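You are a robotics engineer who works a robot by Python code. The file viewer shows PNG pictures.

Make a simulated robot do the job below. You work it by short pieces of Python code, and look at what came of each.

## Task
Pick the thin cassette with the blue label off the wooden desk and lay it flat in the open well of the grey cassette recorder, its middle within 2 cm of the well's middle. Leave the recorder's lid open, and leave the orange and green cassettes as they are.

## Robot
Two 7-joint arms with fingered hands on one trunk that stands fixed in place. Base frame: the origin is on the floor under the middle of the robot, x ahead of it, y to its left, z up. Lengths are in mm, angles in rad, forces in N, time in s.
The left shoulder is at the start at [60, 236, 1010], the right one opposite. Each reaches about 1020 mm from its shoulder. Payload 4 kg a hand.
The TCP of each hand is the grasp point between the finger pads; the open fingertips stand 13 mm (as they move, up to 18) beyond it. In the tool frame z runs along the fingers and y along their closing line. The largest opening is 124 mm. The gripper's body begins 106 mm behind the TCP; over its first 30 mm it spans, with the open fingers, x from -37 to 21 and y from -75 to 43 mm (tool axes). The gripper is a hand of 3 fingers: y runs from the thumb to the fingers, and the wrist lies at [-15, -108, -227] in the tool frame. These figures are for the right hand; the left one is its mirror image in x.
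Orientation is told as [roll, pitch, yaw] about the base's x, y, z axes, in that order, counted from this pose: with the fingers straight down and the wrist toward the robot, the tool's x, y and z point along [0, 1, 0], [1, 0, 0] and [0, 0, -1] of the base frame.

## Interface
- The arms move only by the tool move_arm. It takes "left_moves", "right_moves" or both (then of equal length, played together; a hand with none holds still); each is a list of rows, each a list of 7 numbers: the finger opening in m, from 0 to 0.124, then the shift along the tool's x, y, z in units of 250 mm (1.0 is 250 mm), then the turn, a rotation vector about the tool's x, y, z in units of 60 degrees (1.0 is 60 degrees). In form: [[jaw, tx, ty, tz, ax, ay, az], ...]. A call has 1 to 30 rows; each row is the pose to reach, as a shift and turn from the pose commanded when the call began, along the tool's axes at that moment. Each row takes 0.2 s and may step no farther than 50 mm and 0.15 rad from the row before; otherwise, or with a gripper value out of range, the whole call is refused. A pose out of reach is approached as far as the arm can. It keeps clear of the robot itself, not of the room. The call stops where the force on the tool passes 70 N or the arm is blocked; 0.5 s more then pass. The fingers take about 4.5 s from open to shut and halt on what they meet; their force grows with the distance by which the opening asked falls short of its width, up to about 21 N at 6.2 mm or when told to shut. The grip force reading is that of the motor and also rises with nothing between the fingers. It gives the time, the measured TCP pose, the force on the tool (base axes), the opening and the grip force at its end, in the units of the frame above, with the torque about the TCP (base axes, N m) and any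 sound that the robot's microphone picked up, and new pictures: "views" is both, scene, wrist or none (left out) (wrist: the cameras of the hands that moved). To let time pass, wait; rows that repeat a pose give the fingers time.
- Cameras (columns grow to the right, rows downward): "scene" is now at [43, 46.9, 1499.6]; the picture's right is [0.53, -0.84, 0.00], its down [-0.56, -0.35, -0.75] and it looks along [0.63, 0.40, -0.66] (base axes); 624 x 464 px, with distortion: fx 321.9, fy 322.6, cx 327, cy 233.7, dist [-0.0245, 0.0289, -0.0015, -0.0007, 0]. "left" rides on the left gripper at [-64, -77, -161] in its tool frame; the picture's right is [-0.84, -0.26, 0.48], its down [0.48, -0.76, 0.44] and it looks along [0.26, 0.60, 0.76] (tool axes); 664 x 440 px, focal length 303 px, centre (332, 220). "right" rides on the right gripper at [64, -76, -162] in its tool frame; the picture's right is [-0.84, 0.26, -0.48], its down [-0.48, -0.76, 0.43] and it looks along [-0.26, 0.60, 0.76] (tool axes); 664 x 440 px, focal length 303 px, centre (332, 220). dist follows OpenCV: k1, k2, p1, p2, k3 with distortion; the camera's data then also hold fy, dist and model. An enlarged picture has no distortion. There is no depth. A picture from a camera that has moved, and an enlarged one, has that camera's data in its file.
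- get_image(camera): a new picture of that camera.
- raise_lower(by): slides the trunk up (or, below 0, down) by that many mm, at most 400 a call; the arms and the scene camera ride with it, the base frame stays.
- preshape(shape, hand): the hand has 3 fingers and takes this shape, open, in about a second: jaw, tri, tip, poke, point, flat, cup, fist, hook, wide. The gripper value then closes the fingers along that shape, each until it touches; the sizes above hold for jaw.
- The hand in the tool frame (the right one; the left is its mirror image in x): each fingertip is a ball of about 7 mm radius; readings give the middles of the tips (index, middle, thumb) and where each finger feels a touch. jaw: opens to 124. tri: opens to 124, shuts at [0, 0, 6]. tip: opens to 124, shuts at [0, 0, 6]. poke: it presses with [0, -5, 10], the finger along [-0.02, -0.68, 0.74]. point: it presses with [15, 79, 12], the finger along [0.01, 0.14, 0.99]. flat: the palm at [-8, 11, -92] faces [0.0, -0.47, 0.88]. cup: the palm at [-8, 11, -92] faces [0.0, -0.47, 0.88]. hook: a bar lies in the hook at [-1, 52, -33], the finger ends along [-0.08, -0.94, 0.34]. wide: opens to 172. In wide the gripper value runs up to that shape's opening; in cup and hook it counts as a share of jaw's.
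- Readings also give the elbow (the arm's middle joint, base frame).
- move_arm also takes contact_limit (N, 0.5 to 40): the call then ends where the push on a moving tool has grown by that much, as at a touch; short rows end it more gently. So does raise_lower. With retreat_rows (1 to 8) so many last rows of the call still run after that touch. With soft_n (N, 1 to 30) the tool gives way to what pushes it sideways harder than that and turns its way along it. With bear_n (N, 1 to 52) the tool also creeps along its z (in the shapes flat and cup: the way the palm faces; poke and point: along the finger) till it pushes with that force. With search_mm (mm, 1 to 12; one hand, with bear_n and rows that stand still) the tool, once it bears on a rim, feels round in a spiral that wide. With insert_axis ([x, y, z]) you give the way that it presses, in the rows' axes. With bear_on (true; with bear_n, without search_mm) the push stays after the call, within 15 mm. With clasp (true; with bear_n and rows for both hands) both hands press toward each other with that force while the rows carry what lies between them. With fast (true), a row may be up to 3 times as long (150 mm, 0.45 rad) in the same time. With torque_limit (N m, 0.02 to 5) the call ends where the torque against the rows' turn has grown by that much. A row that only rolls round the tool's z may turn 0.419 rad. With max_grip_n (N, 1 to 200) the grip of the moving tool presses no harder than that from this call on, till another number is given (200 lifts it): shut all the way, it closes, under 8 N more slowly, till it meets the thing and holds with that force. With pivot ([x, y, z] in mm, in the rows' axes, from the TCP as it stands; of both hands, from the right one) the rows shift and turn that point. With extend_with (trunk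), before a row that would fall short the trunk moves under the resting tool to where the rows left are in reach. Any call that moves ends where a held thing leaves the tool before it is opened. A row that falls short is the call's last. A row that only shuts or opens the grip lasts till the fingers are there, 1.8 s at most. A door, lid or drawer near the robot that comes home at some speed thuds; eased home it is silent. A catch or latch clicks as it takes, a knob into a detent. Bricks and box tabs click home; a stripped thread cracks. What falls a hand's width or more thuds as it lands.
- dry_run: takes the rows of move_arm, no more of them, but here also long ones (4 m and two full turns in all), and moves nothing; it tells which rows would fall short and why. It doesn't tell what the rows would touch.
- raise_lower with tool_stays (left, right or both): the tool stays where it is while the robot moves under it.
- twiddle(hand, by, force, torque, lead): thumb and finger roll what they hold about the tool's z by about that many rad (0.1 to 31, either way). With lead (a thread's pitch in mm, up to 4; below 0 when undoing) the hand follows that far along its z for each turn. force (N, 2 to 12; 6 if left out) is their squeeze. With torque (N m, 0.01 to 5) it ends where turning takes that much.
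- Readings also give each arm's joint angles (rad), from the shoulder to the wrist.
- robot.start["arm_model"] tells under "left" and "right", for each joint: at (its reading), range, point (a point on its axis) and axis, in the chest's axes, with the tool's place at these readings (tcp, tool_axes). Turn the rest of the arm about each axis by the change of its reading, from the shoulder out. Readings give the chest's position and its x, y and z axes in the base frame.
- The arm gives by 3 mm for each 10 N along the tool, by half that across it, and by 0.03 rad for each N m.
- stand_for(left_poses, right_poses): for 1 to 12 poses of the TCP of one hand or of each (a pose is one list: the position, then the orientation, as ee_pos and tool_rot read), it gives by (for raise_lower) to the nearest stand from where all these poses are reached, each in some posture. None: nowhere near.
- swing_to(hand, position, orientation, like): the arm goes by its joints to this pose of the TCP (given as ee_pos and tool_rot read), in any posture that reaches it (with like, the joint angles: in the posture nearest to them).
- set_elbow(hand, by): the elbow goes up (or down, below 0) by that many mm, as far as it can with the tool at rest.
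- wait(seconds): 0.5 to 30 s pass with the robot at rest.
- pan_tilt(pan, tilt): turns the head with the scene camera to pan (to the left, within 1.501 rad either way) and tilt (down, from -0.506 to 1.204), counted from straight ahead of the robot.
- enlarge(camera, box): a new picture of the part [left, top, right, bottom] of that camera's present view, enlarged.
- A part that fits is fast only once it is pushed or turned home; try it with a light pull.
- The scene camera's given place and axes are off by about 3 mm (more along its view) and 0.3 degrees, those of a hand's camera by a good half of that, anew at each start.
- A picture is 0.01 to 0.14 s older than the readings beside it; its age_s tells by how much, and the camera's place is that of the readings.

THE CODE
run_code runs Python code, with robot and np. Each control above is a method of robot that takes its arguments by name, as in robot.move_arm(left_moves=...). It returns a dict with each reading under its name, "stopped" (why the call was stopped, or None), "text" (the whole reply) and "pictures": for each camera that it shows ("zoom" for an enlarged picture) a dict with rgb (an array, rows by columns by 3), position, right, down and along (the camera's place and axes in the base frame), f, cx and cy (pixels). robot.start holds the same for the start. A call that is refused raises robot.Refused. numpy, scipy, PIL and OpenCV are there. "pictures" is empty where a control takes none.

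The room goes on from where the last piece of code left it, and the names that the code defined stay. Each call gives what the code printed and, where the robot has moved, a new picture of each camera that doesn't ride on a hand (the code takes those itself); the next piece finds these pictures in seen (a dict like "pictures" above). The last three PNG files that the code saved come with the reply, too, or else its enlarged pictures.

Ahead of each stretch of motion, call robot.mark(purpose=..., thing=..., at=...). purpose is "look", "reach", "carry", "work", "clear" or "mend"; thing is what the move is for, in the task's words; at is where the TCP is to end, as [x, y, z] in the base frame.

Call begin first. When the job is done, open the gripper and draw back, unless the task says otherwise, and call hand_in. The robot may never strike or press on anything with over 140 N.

Request:
begin()

```text
The code runs in /workdir/runs/start0.
time: 0.0
left_ee_pos: [446.1, 567.1, 944.9]
left_tool_rot: [0.001, 0.001, 0.0]
left_contact_force: [-0.3, 0.6, -0.3]
left_wrist_torque: [0.01, -0.02, 0.0]
left_gripper_width: 123.5
left_grip_force: 0.1
left_shape: jaw
left_fingertips: [[-7.9, 68.7, 4.5], [9.3, 69.1, 5.1], [-0.4, -69.3, 2.4]]
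left_joint angles: [0.737, -0.012, -0.035, 2.035, 0.503, 0.478, -1.262]
left_elbow: [85.0, 395.0, 1375.1]
right_ee_pos: [512.3, 99.8, 1022.7]
right_tool_rot: [0.0, 0.001, 0.0]
right_contact_force: [-0.1, 0.2, -0.5]
right_wrist_torque: [-0.02, 0.0, 0.01]
right_gripper_width: 123.6
right_grip_force: 0.1
right_shape: jaw
right_fingertips: [[7.9, 68.5, 5.8], [-8.8, 68.8, 4.8], [-1.0, -70.0, 1.4]]
right_joint angles: [-0.93, 0.464, -0.113, 1.85, -0.932, 0.826, 1.372]
right_elbow: [192.5, -194.1, 1384.9]
trunk travel left (down, up): [-373.0, 217.0]
chest position: [0.7, -0.0, 1009.4]
chest axes: [[1.0, 0.0, -0.0012], [0.0, 1.0, -0.0013], [0.0012, 0.0013, 1.0]]
head pan, tilt: [0.564, 0.719]
at 0 s; pictures: scene
```

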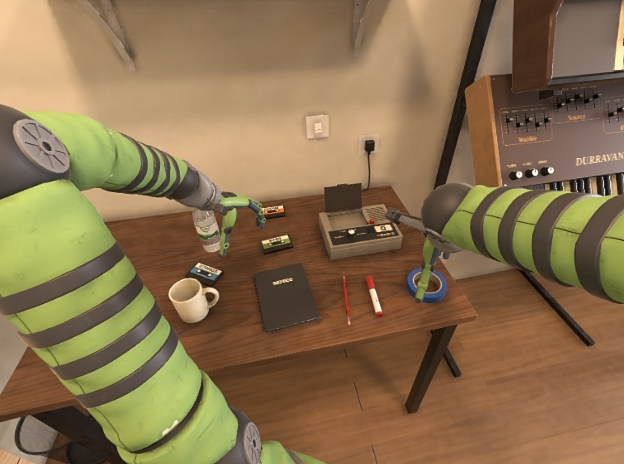

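```python
print(robot.start.keys())
for k,v in robot.start.items():
    if k not in ('pictures','text'): print(k,v)
p=robot.start['pictures']['scene']
print({k:v for k,v in p.items() if k!='rgb'})
z1=robot.enlarge(camera='scene',box=[160,230,264,330])
z2=robot.enlarge(camera='scene',box=[305,170,415,270])
z3=robot.enlarge(camera='scene',box=[160,170,460,350])
for z in (z1,z2,z3):
    print({k:(v if k!='rgb' else v.shape) for k,v in z['pictures']['zoom'].items()})
```

```text
dict_keys(['stopped', 'text', 'time', 'left_ee_pos', 'left_tool_rot', 'left_contact_force', 'left_wrist_torque', 'left_gripper_width', 'left_grip_force', 'left_shape', 'left_fingertips', 'left_joint angles', 'left_elbow', 'right_ee_pos', 'right_tool_rot', 'right_contact_force', 'right_wrist_torque', 'right_gripper_width', 'right_grip_force', 'right_shape', 'right_fingertips', 'right_joint angles', 'right_elbow', 'trunk travel left (down, up)', 'chest position', 'chest axes', 'head pan, tilt', 'pictures', 'arm_model'])
stopped None
time 0.0
left_ee_pos [446.1, 567.1, 944.9]
left_tool_rot [0.001, 0.001, 0.0]
left_contact_force [-0.3, 0.6, -0.3]
left_wrist_torque [0.01, -0.02, 0.0]
left_gripper_width 123.5
left_grip_force 0.1
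left_shape jaw
left_fingertips [[-7.9, 68.7, 4.5], [9.3, 69.1, 5.1], [-0.4, -69.3, 2.4]]
left_joint angles [0.737, -0.012, -0.035, 2.035, 0.503, 0.478, -1.262]
left_elbow [85.0, 395.0, 1375.1]
right_ee_pos [512.3, 99.8, 1022.7]
right_tool_rot [0.0, 0.001, 0.0]
right_contact_force [-0.1, 0.2, -0.5]
right_wrist_torque [-0.02, 0.0, 0.01]
right_gripper_width 123.6
right_grip_force 0.1
right_shape jaw
right_fingertips [[7.9, 68.5, 5.8], [-8.8, 68.8, 4.8], [-1.0, -70.0, 1.4]]
right_joint angles [-0.93, 0.464, -0.113, 1.85, -0.932, 0.826, 1.372]
right_elbow [192.5, -194.1, 1384.9]
trunk travel left (down, up) [-373.0, 217.0]
chest position [0.7, -0.0, 1009.4]
chest axes [[1.0, 0.0, -0.0012], [0.0, 1.0, -0.0013], [0.0012, 0.0013, 1.0]]
head pan, tilt [0.564, 0.719]
arm_model {'left': {'at': [0.7367, -0.01239, -0.03403, 2.03418, 0.50335, 0.47822, -1.26257], 'range': [[-2.25147, 2.25147], [-1.46608, 2.05949], [-2.56563, 2.56563], [0.03491, 2.56563], [-2.86234, 2.86234], [-2.00713, 2.00713], [-3.00197, 3.00197]], 'point': [[59.0, 175.5, -161.1], [58.8, 234.3, 0.7], [57.6, 274.1, 113.1], [82.9, 392.9, 366.6], [171.9, 468.5, 321.7], [335.3, 579.7, 164.3], [377.5, 579.8, 108.4]], 'axis': [[-0.0011, 0.3417, 0.9398], [-0.6715, 0.6961, -0.2539], [0.0103, -0.3338, -0.9426], [-0.6964, 0.6741, -0.2464], [-0.6466, -0.4402, 0.6231], [-0.7603, 0.3044, -0.5739], [-0.603, -0.002, 0.7978]], 'slides': [False, False, False, False, False, False, False], 'tcp': [443.2, 565.1, -62.3], 'tool_axes': [[-0.0004, 1.0, 0.0022], [1.0, 0.0004, 0.0015], [0.0014, 0.0022, -1.0]]}, 'right': {'at': [-0.92974, 0.46338, -0.1138, 1.84953, -0.93218, 0.82502, 1.372], 'range': [[-2.25147, 2.25147], [-1.46608, 2.05949], [-2.56563, 2.56563], [0.03491, 2.56563], [-2.86234, 2.86234], [-2.00713, 2.00713], [-3.00197, 3.00197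]], 'point': [[59.0, -177.7, -161.5], [58.8, -236.9, 0.1], [90.5, -233.5, 115.0], [189.1, -195.8, 375.5], [268.3, -100.8, 356.0], [401.0, 81.2, 241.9], [443.2, 81.3, 186.0]], 'axis': [[0.0011, 0.3441, -0.9389], [-0.8017, 0.5615, 0.2048], [0.2662, 0.0286, 0.9635], [-0.7358, 0.6517, 0.184], [0.5254, 0.7208, -0.4521], [-0.7817, 0.1991, -0.5911], [0.6034, 0.0015, -0.7974]], 'slides': [False, False, False, False, False, False, False], 'tcp': [509.0, 96.8, 15.4], 'tool_axes': [[0.0004, 1.0, 0.0021], [1.0, -0.0004, 0.002], [0.002, 0.0021, -1.0]]}}
{'position': array([  43. ,   46.9, 1499.6]), 'right': array([ 5.348e-01, -8.450e-01,  4.000e-04]), 'down': array([-0.5577, -0.3533, -0.7511]), 'along': array([ 0.6348,  0.4014, -0.6602]), 'f': 321.9, 'cx': 327.0, 'cy': 233.7, 'fy': 322.6, 'dist': array([-0.0245,  0.0289, -0.0015, -0.0007,  0.    ]), 'model': 'radial', 'age_s': 0.029}
{'position': array([  43. ,   46.9, 1499.6]), 'right': array([ 5.348e-01, -8.450e-01,  4.000e-04]), 'down': array([-0.5577, -0.3533, -0.7511]), 'along': array([ 0.6348,  0.4014, -0.6602]), 'f': 1469.2, 'cx': 838.7, 'cy': 16.5, 'age_s': 0.029, 'rgb': (458, 624, 3)}
{'position': array([  43. ,   46.9, 1499.6]), 'right': array([ 5.348e-01, -8.450e-01,  4.000e-04]), 'down': array([-0.5577, -0.3533, -0.7511]), 'along': array([ 0.6348,  0.4014, -0.6602]), 'f': 1476.5, 'cx': 159.9, 'cy': 291.7, 'age_s': 0.029, 'rgb': (458, 624, 3)}
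{'position': array([  43. ,   46.9, 1499.6]), 'right': array([ 5.348e-01, -8.450e-01,  4.000e-04]), 'down': array([-0.5577, -0.3533, -0.7511]), 'along': array([ 0.6348,  0.4014, -0.6602]), 'f': 665.5, 'cx': 347.0, 'cy': 174.0, 'age_s': 0.029, 'rgb': (458, 624, 3)}
at 0 s; pictures: 002_zoom.png, 003_zoom.png, 004_zoom.png
```

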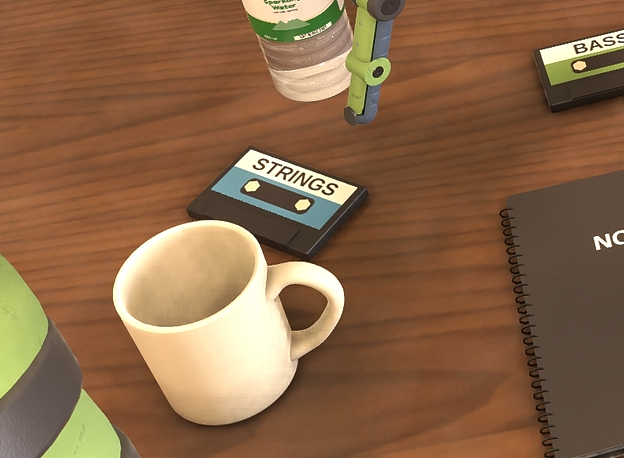

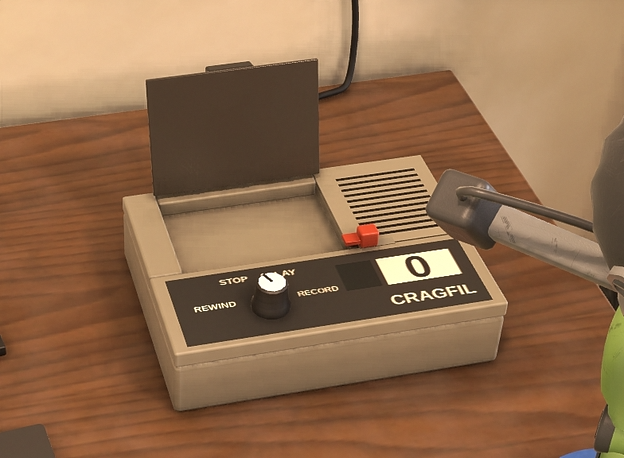

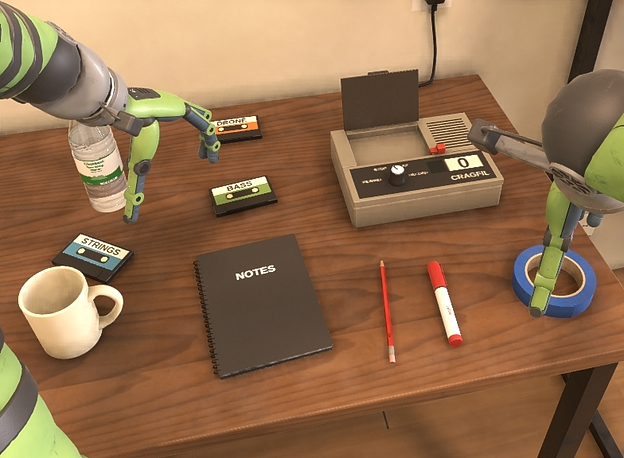

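```python
from PIL import Image
import cv2
L0=robot.get_image(camera='left')['pictures']['left']
R0=robot.get_image(camera='right')['pictures']['right']
S0=robot.get_image(camera='scene')['pictures']['scene']
for n,p in (('L0',L0),('R0',R0)):
    print({k:v for k,v in p.items() if k!='rgb'})
    Image.fromarray(p['rgb']).resize((1328,880),Image.LANCZOS).save(n+'.png')
```

```text
{'position': array([ 370.5,  505. , 1106.4]), 'right': array([-0.2562, -0.8371, -0.4833]), 'down': array([-0.76  ,  0.4834, -0.4345]), 'along': array([ 0.5974,  0.2559, -0.7601]), 'f': 303.4, 'cx': 332.0, 'cy': 220.0, 'age_s': 0.028}
{'position': array([ 435.3,  165.2, 1186.2]), 'right': array([ 0.2556, -0.8377,  0.4826]), 'down': array([-0.7612, -0.4821, -0.4336]), 'along': array([ 0.596 , -0.2566, -0.761 ]), 'f': 303.4, 'cx': 332.0, 'cy': 220.0, 'age_s': 0.032}
at 0 s; pictures: L0.png, R0.png
```

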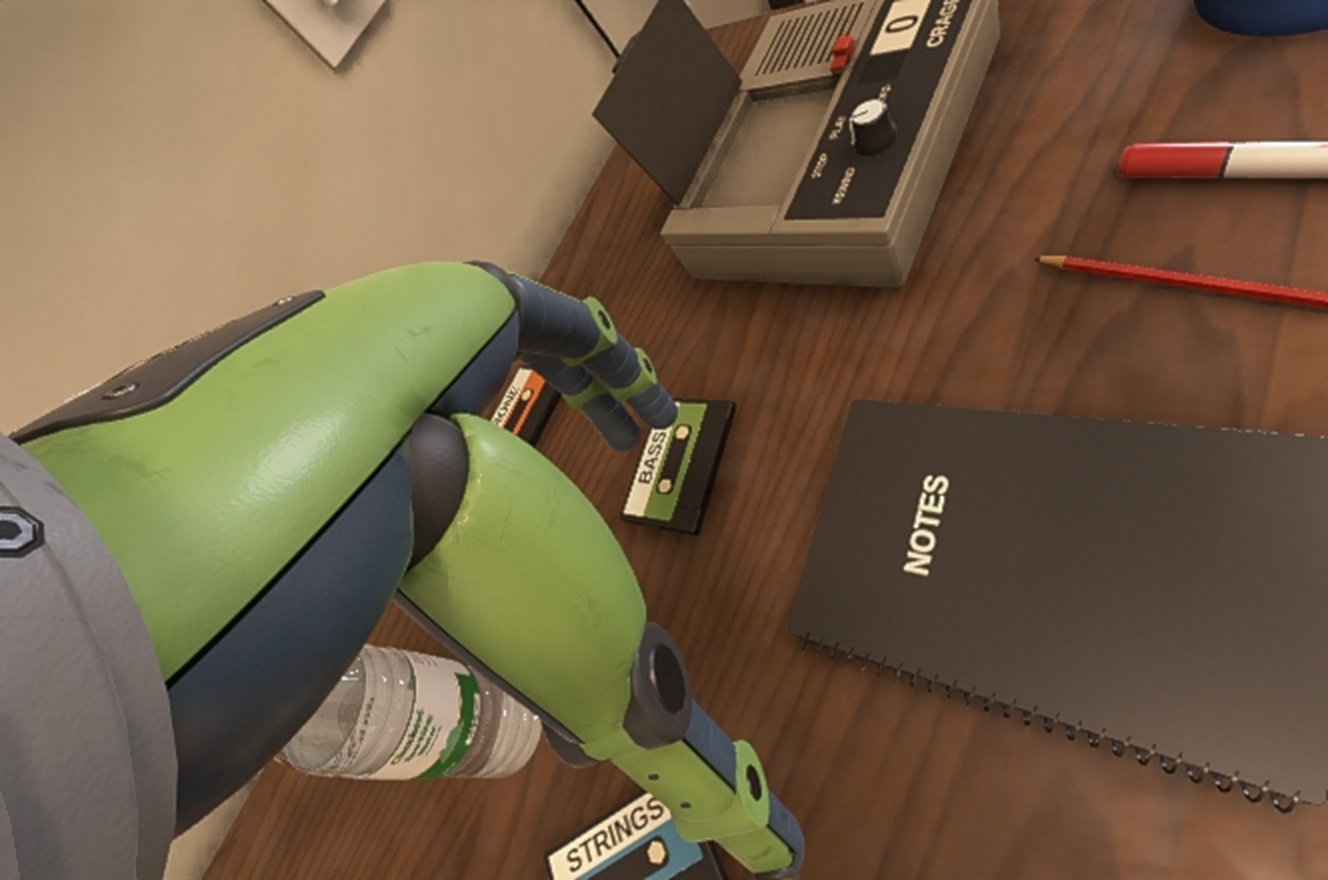

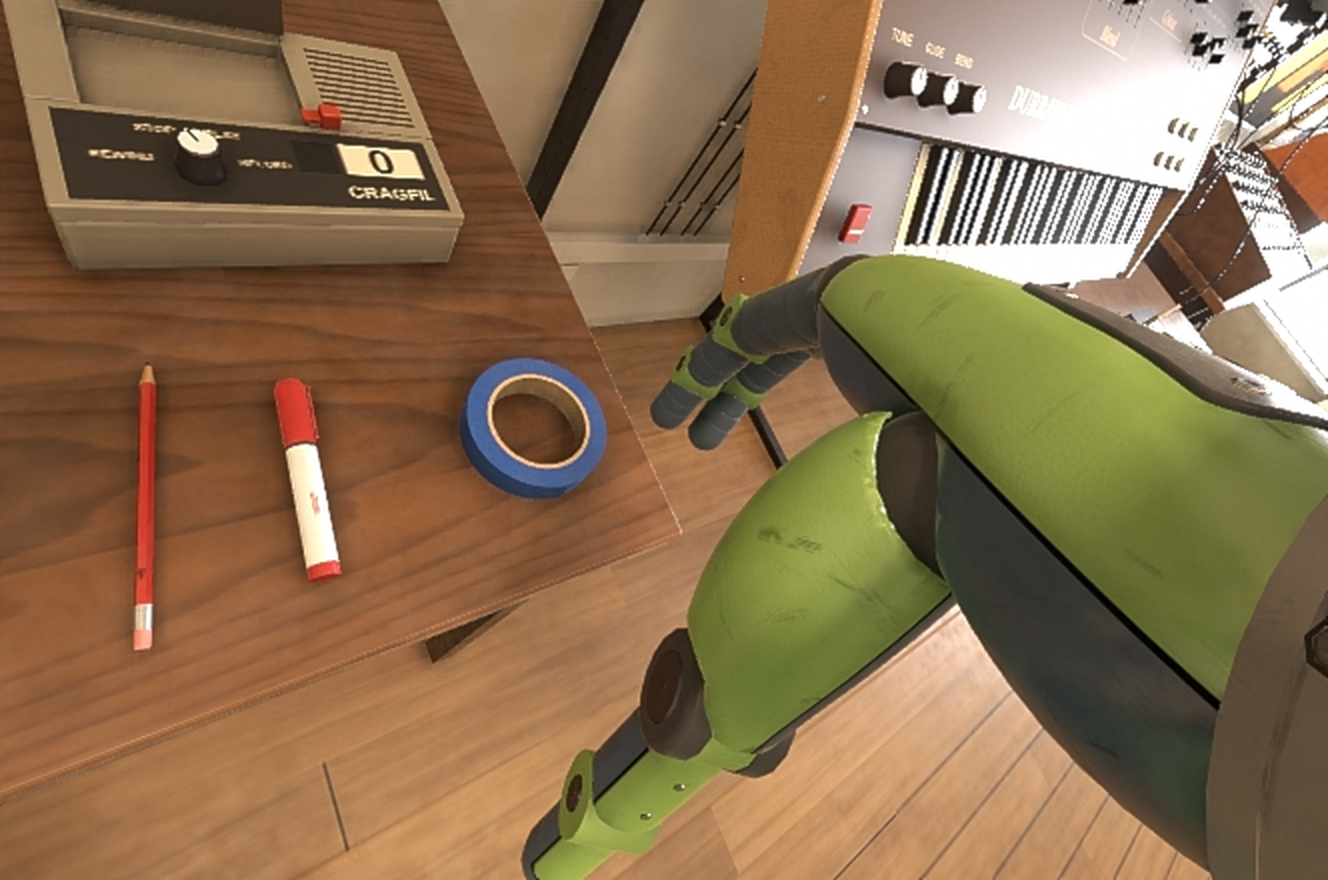

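```python
def zoom(cam,box,name=None,scale=2):
    p=robot.enlarge(camera=cam,box=box)['pictures']['zoom']
    if name:
        h,w=p['rgb'].shape[:2]
        Image.fromarray(p['rgb']).resize((w*scale,h*scale),Image.LANCZOS).save(name+'.png')
    return p
Zs=zoom('scene',[315,178,395,238],'Zs')
Zl=zoom('left',[285,0,475,126],'Zl')
Zr=zoom('right',[0,0,190,126],'Zr')
for p in (Zs,Zl,Zr): print({k:(v if k!='rgb' else v.shape) for k,v in p.items()})
```

```text
{'position': array([  43. ,   46.9, 1499.6]), 'right': array([ 5.348e-01, -8.450e-01,  4.000e-04]), 'down': array([-0.5577, -0.3533, -0.7511]), 'along': array([ 0.6348,  0.4014, -0.6602]), 'f': 2460.8, 'cx': 97.6, 'cy': 425.4, 'age_s': 0.029, 'rgb': (458, 624, 3)}
{'position': array([ 370.5,  505. , 1106.4]), 'right': array([-0.2562, -0.8371, -0.4833]), 'down': array([-0.76  ,  0.4834, -0.4345]), 'along': array([ 0.5974,  0.2559, -0.7601]), 'f': 1059.6, 'cx': 164.4, 'cy': 768.3, 'age_s': 0.028, 'rgb': (440, 664, 3)}
{'position': array([ 435.3,  165.2, 1186.2]), 'right': array([ 0.2556, -0.8377,  0.4826]), 'down': array([-0.7612, -0.4821, -0.4336]), 'along': array([ 0.596 , -0.2566, -0.761 ]), 'f': 1059.6, 'cx': 1159.4, 'cy': 768.3, 'age_s': 0.032, 'rgb': (440, 664, 3)}
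at 0 s; pictures: Zs.png, Zl.png, Zr.png
```

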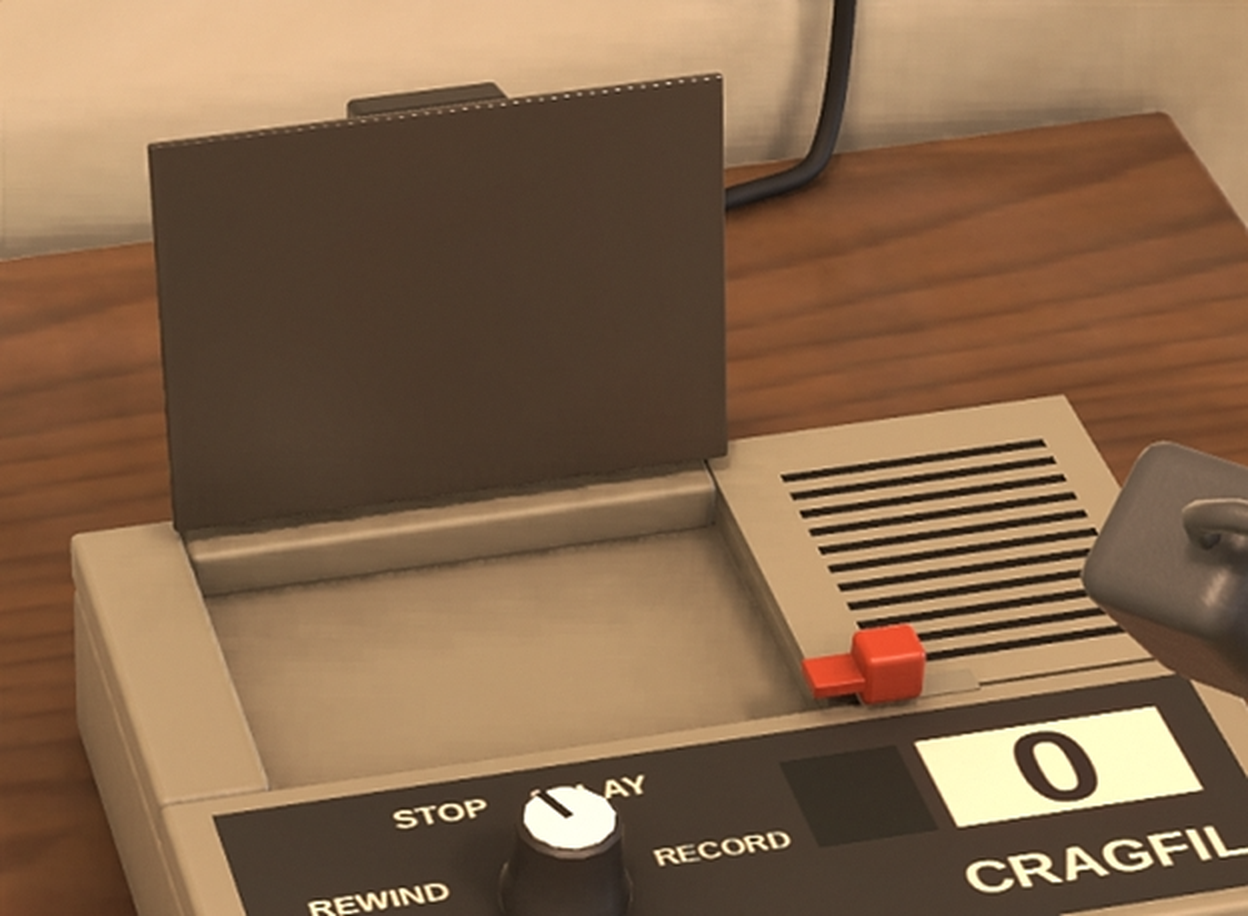

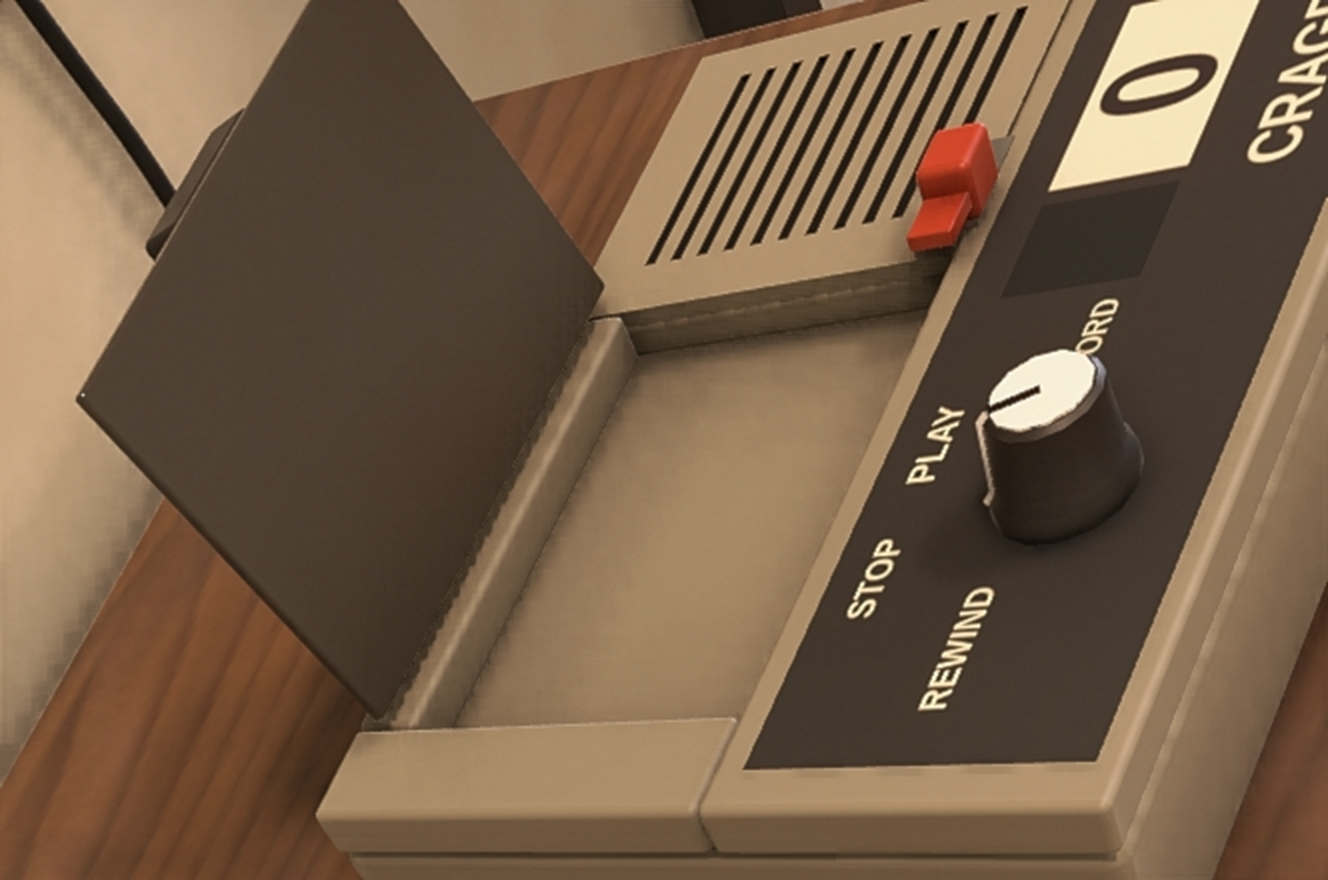

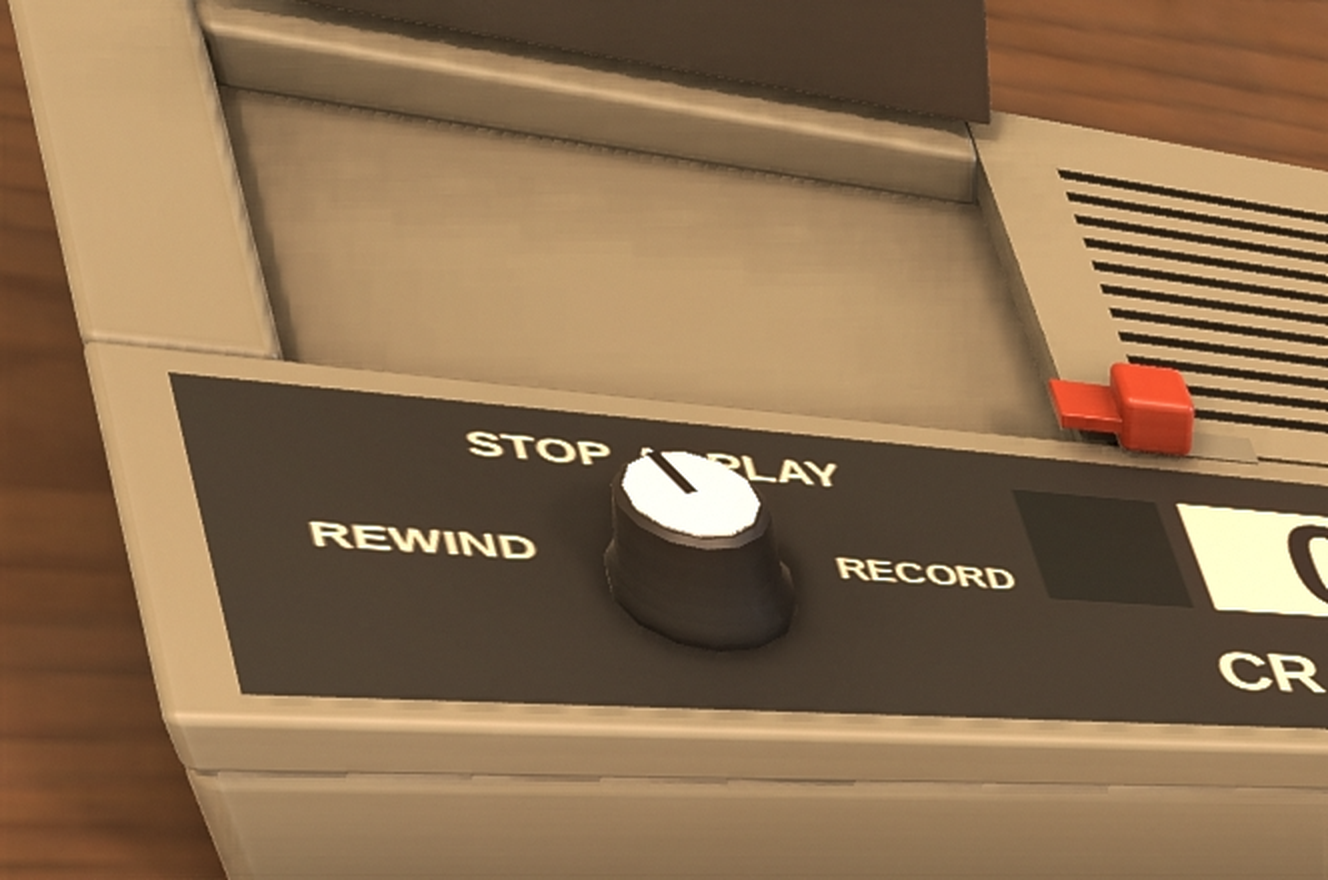

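```python
np.set_printoptions(precision=1,suppress=True,linewidth=150)
def ray(p,u,v,s=2):
    u=(u+0.5)/s-0.5; v=(v+0.5)/s-0.5
    if 'dist' in p:
        K=np.array([[p['f'],0,p['cx']],[0,p.get('fy',p['f']),p['cy']],[0,0,1]])
        x,y=cv2.undistortPoints(np.array([[[u,v]]],float),K,p['dist'])[0,0]
    else:
        x=(u-p['cx'])/p['f']; y=(v-p['cy'])/p['f']
    d=p['along']+x*p['right']+y*p['down']
    return np.array(p['position'],float),d/np.linalg.norm(d)
def tri(*rays):
    A=np.zeros((3,3));b=np.zeros(3)
    for o,d in rays:
        M=np.eye(3)-np.outer(d,d);A+=M;b+=M@o
    x=np.linalg.solve(A,b)
    return x,np.array([np.linalg.norm(np.cross(x-o,d)) for o,d in rays])
def onz(r,z):
    o,d=r;return o+d*(z-o[2])/d[2]
def proj(p,X,s=2):
    d=np.array(X,float)-p['position']
    x=d@p['right']/(d@p['along']); y=d@p['down']/(d@p['along'])
    u=x*p['f']+p['cx'];v=y*p.get('fy',p['f'])+p['cy']
    return np.array([(u+.5)*s-.5,(v+.5)*s-.5])
pts={
'panelTL':[(213,815),(744,769),(169,373)],
'well_FL_top':[(269,790),(737,718),(281,359)],
'floor_BR':[(715,524),(638,354),(974,203)],
'grille0':[(781,476),(647,265),(1058,170)],
'dispTL':[(914,741),(1050,191),(1177,504)],
'knobtop':[(569,818),(1041,390),(692,494)],
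'latch_tip_back':[(803,660),(907,236),(1049,380)],
'latch_tip_front':[(814,690),(951,233),(1061,417)],
'lid_BR':[(726,455),(604,287),(990,123)],
'lid_TL':[(150,147),(79,399),None],
'lid_BL':[(175,528),(378,719),None],
'rec_BL':[(72,537),(318,815),None],
'backledge_R':[(711,480),(622,319),(975,157)],
}
P={}
for k,v in pts.items():
    rs=[ray(p,*uv) for p,uv in zip((Zs,Zl,Zr),v) if uv]
    x,e=tri(*rs);P[k]=x;print(k,x,e, tri(rs[1],rs[2])[0] if len(rs)==3 else '')
Cs=zoom('scene',[170,248,242,302],'Cs')
Cl=zoom('left',[255,356,382,440],'Cl')
Bs=zoom('scene',[140,185,300,330],'Bs')
```

```text
panelTL [707.6 469.2 821. ] [6.  1.7 4.6] [704.4 471.5 824.2]
well_FL_top [723.7 464.8 818.8] [5.8 1.6 4.5] [720.7 466.9 822.2]
floor_BR [869.6 434.7 807.9] [6.6 1.4 5.3] [864.2 437.1 812.3]
grille0 [880.8 423.6 819. ] [5.9 1.1 5. ] [875.9 425.8 822.8]
dispTL [811.5 355.3 818.5] [5.2 0.6 4.8] [806.8 357.8 822.4]
knobtop [725.1 393.7 842.3] [5.4 1.  4.6] [721.7 396.1 845.6]
latch_tip_back [813.4 384.1 827.6] [5.7 1.  4.8] [808.8 386.6 831.4]
latch_tip_front [806.6 377.6 826.7] [5.4 0.8 4.7] [802.3 380.1 830.5]
lid_BR [874.8 435.2 824.3] [6.  1.2 5. ] [870.2 437.4 828. ]
lid_TL [809.7 544.3 905. ] [2.4 2.4] 
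lid_BL [795.9 528.6 814.4] [1.6 1.6] 
rec_BL [787.  551.  808.4] [1.7 1.7] 
backledge_R [869.6 435.5 818.8] [5.2 1.1 4.6] [864.9 437.3 822.1]
at 0 s; pictures: Cs.png, Cl.png, Bs.png
```

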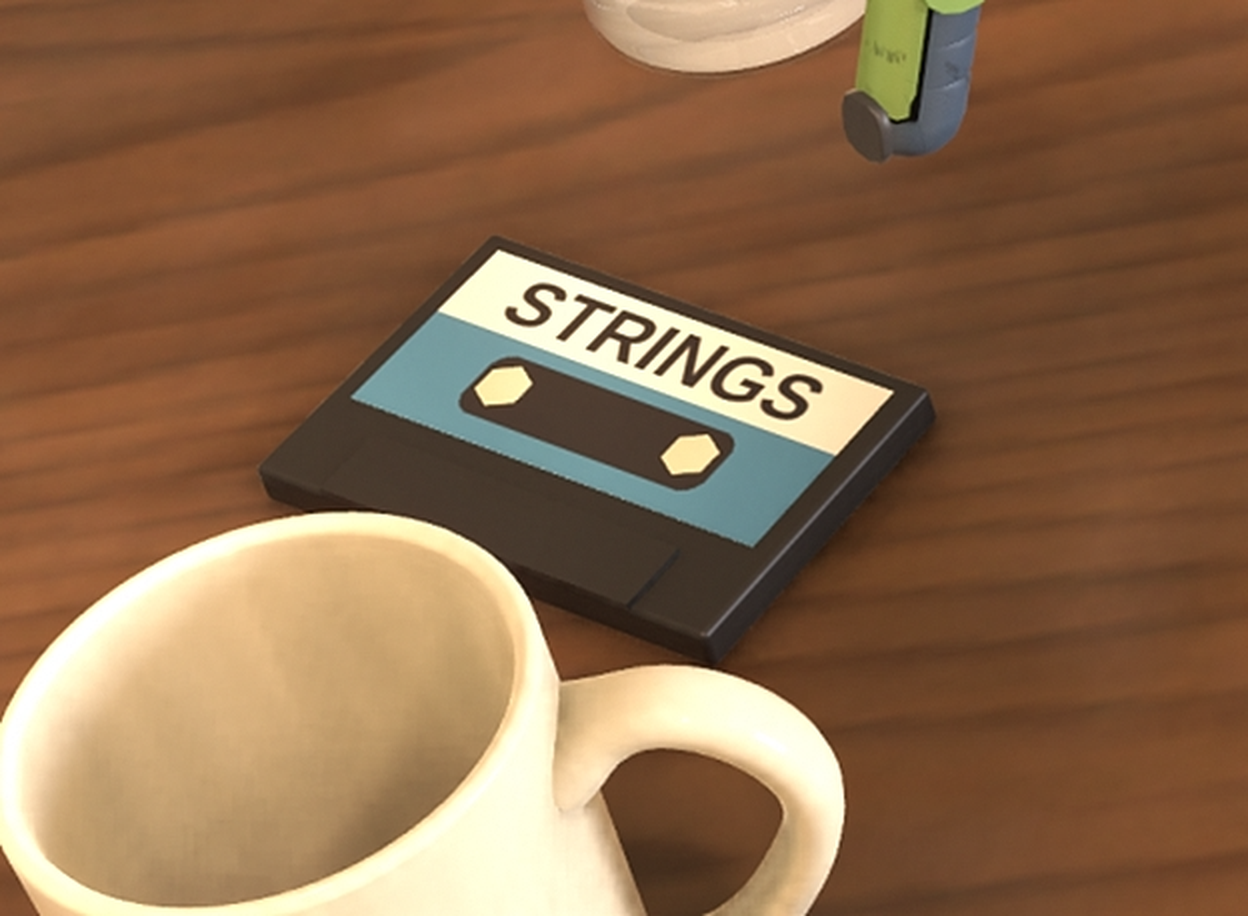

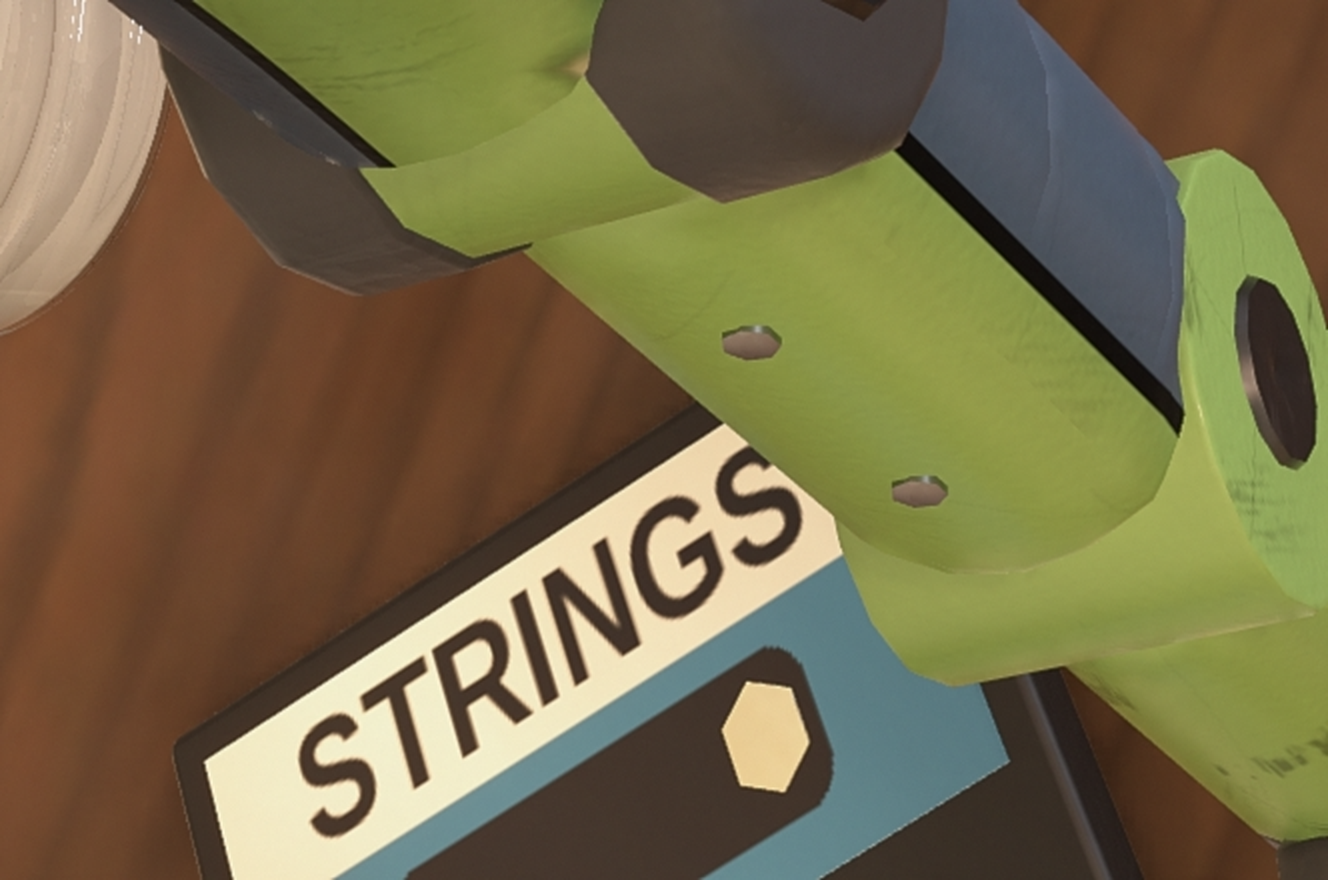

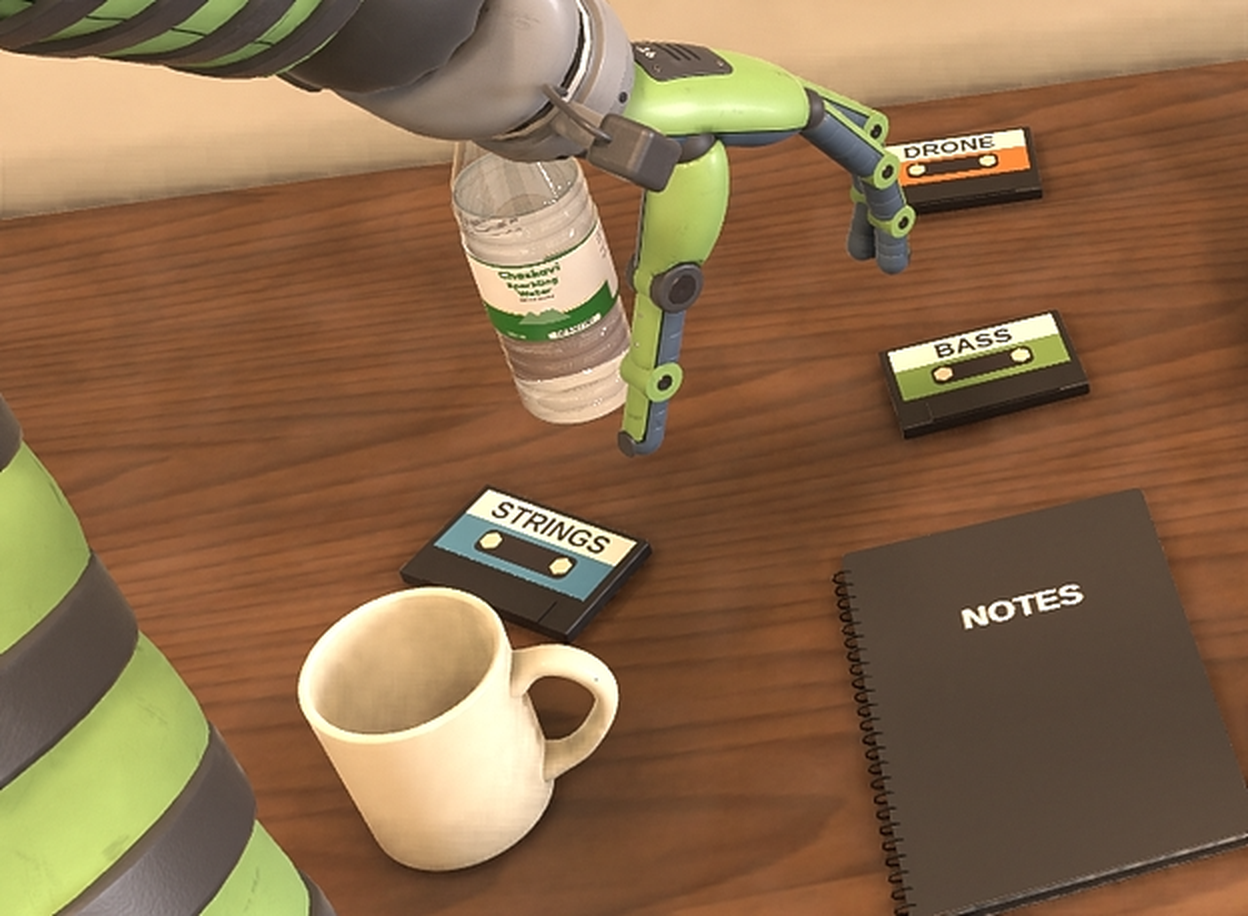

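```python
cp={'labTL':[(499,250),(205,762)],'hubR':[(690,455),(765,736)],'labBR':[(753,547),(1009,761)]}
for k,v in cp.items():
    print(k,*tri(ray(Cs,*v[0]),ray(Cl,*v[1])))
Ms=zoom('scene',[250,215,400,335],'Ms')
Ml=zoom('left',[300,60,664,300],'Ml')
Mr=zoom('right',[0,90,360,330],'Mr')
```

```text
labTL [414.8 762.5 767.5] [3.5 3.5]
hubR [399.6 696.2 764.1] [3.1 3.1]
labBR [390.7 670.5 763.7] [3. 3.]
at 0 s; pictures: Ms.png, Ml.png, Mr.png
```

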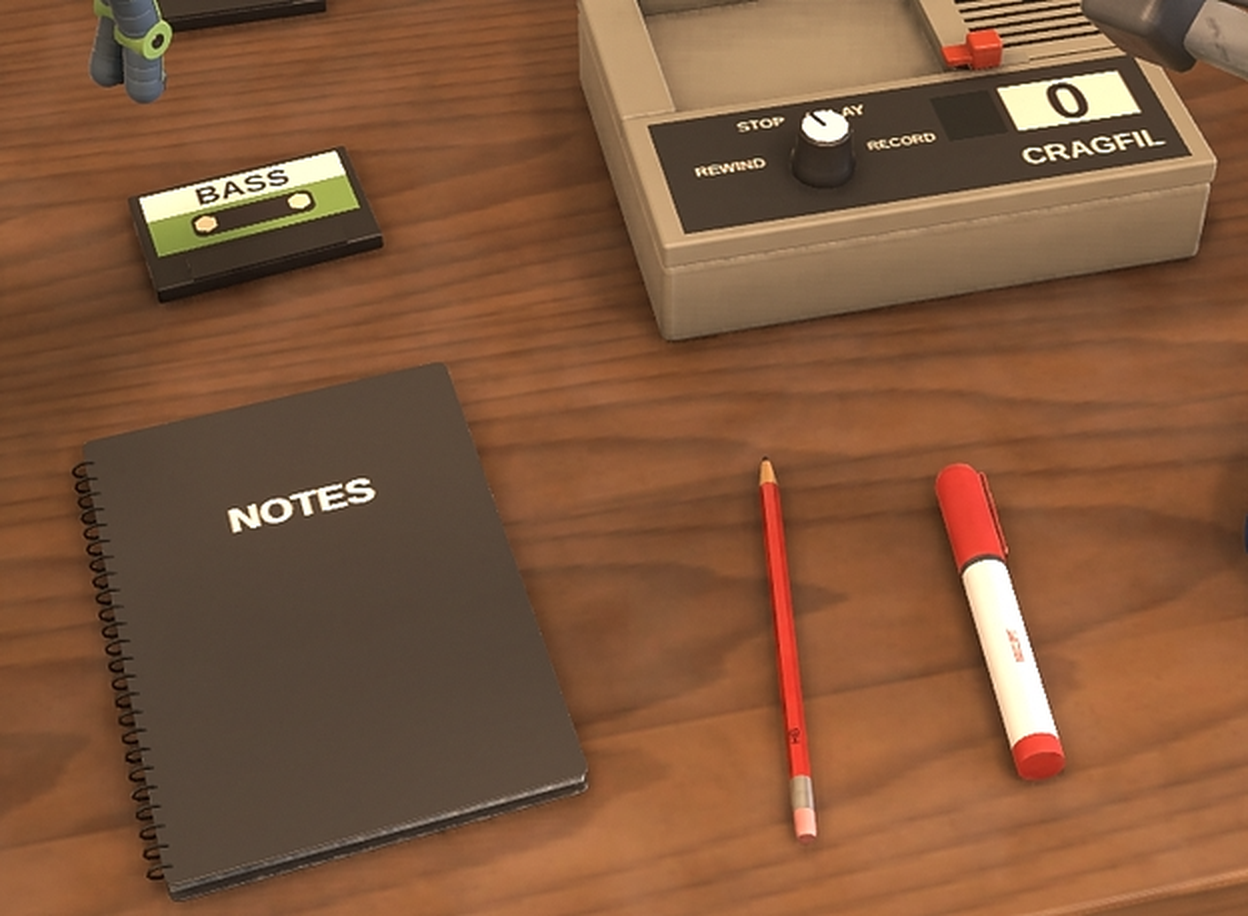

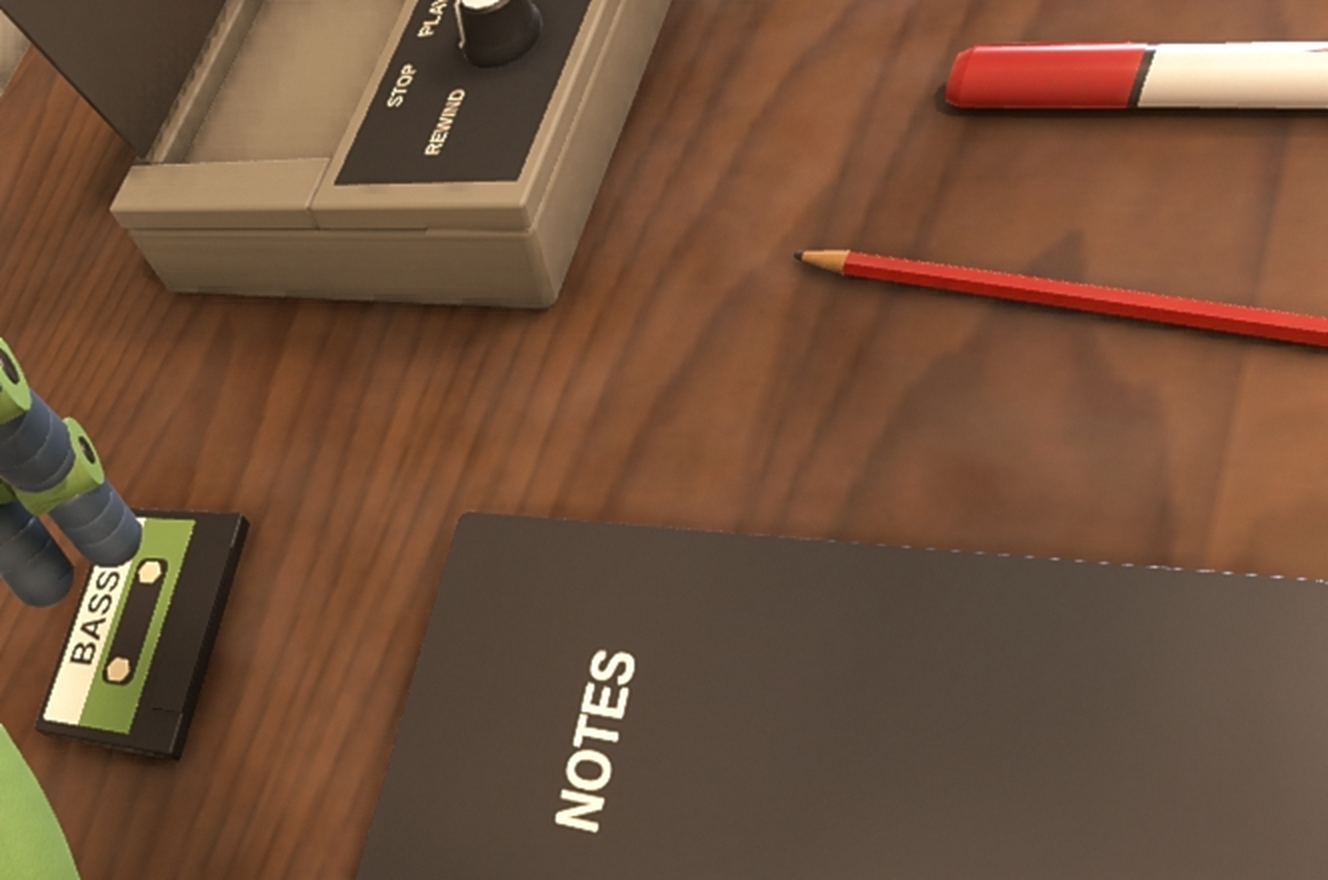

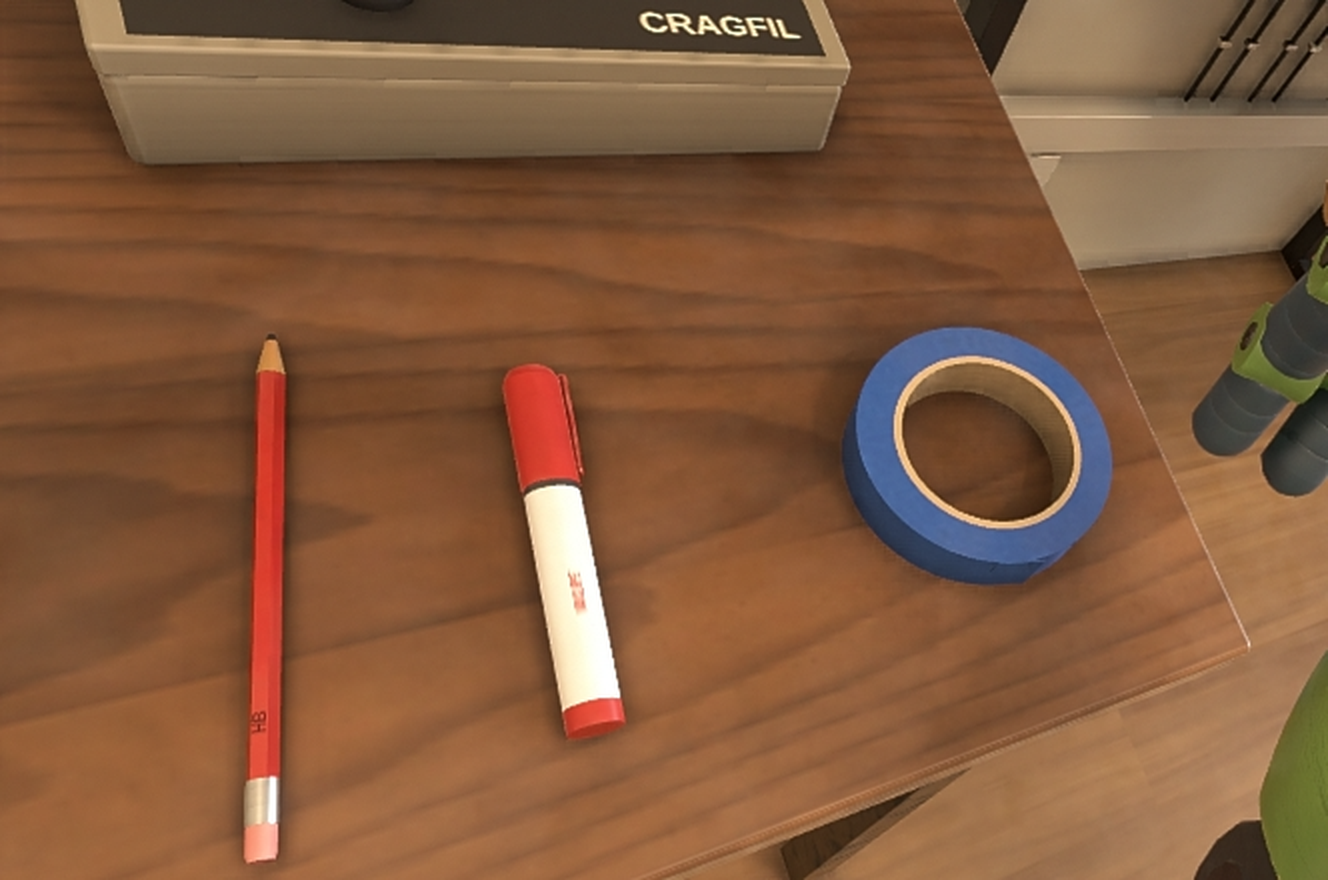

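```python
from scipy.spatial.transform import Rotation as Rot
from PIL import ImageDraw
R0t=np.array([[0,1,0],[1,0,0],[0,0,-1]],float).T
def Rof(rpy): return Rot.from_euler('xyz',rpy).as_matrix()@R0t
def rpyof(R): return Rot.from_matrix(R@R0t.T).as_euler('xyz')
st=robot.start
def tips(st,h):
    R=Rof(st[h+'_tool_rot']);return np.array(st[h+'_ee_pos'])+np.array(st[h+'_fingertips'])@R.T
TL=tips(st,'left');TR=tips(st,'right');print(TL,TR)
def show(p,name,pts=(),circ=(),lines=(),s=2):
    h,w=p['rgb'].shape[:2]
    im=Image.fromarray(p['rgb']).resize((w*s,h*s),Image.LANCZOS);d=ImageDraw.Draw(im)
    for X in pts:
        u,v=proj(p,X,s);d.line([u-6,v,u+6,v],fill='cyan');d.line([u,v-6,u,v+6],fill='cyan')
    for X,r in circ:
        n=X-p['position'];n=n/np.linalg.norm(n);a=np.cross(n,[0.3,0.5,0.2]);a/=np.linalg.norm(a);b=np.cross(n,a)
        d.line([tuple(proj(p,X+r*(np.cos(t)*a+np.sin(t)*b),s)) for t in np.linspace(0,2*np.pi,40)],fill='red')
    for l in lines:
        d.line([tuple(proj(p,X,s)) for X in l],fill='cyan')
    im.save(name+'.png')
Fs=zoom('scene',[210,200,285,260]);Fl=zoom('left',[270,170,370,236]);Fr=zoom('right',[300,170,400,236])
show(Fs,'Fs',TL,[(t,7) for t in TL]);show(Fl,'Fl',TL,[(t,7) for t in TL]);show(Fr,'Fr',TR,[(t,7) for t in TR])
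for p,T in ((Fs,TL),(Fl,TL),(Fr,TR)): print([proj(p,t) for t in T])
```

```text
[[514.8 559.2 940.3]
 [515.2 576.4 939.7]
 [376.8 566.7 942.6]] [[ 580.8  107.7 1016.8]
 [ 581.1   91.  1017.8]
 [ 442.3   98.8 1021.4]]
[array([824. , 378.6]), array([752.8, 347. ]), array([212.6, 817.2])]
[array([786.9, 465.1]), array([540.1, 613.4]), array([1548.7, 3357.4])]
[array([488.8, 498.5]), array([738.3, 628.4]), array([-182.7, 3363.3])]
at 0 s; pictures: Fs.png, Fl.png, Fr.png
```

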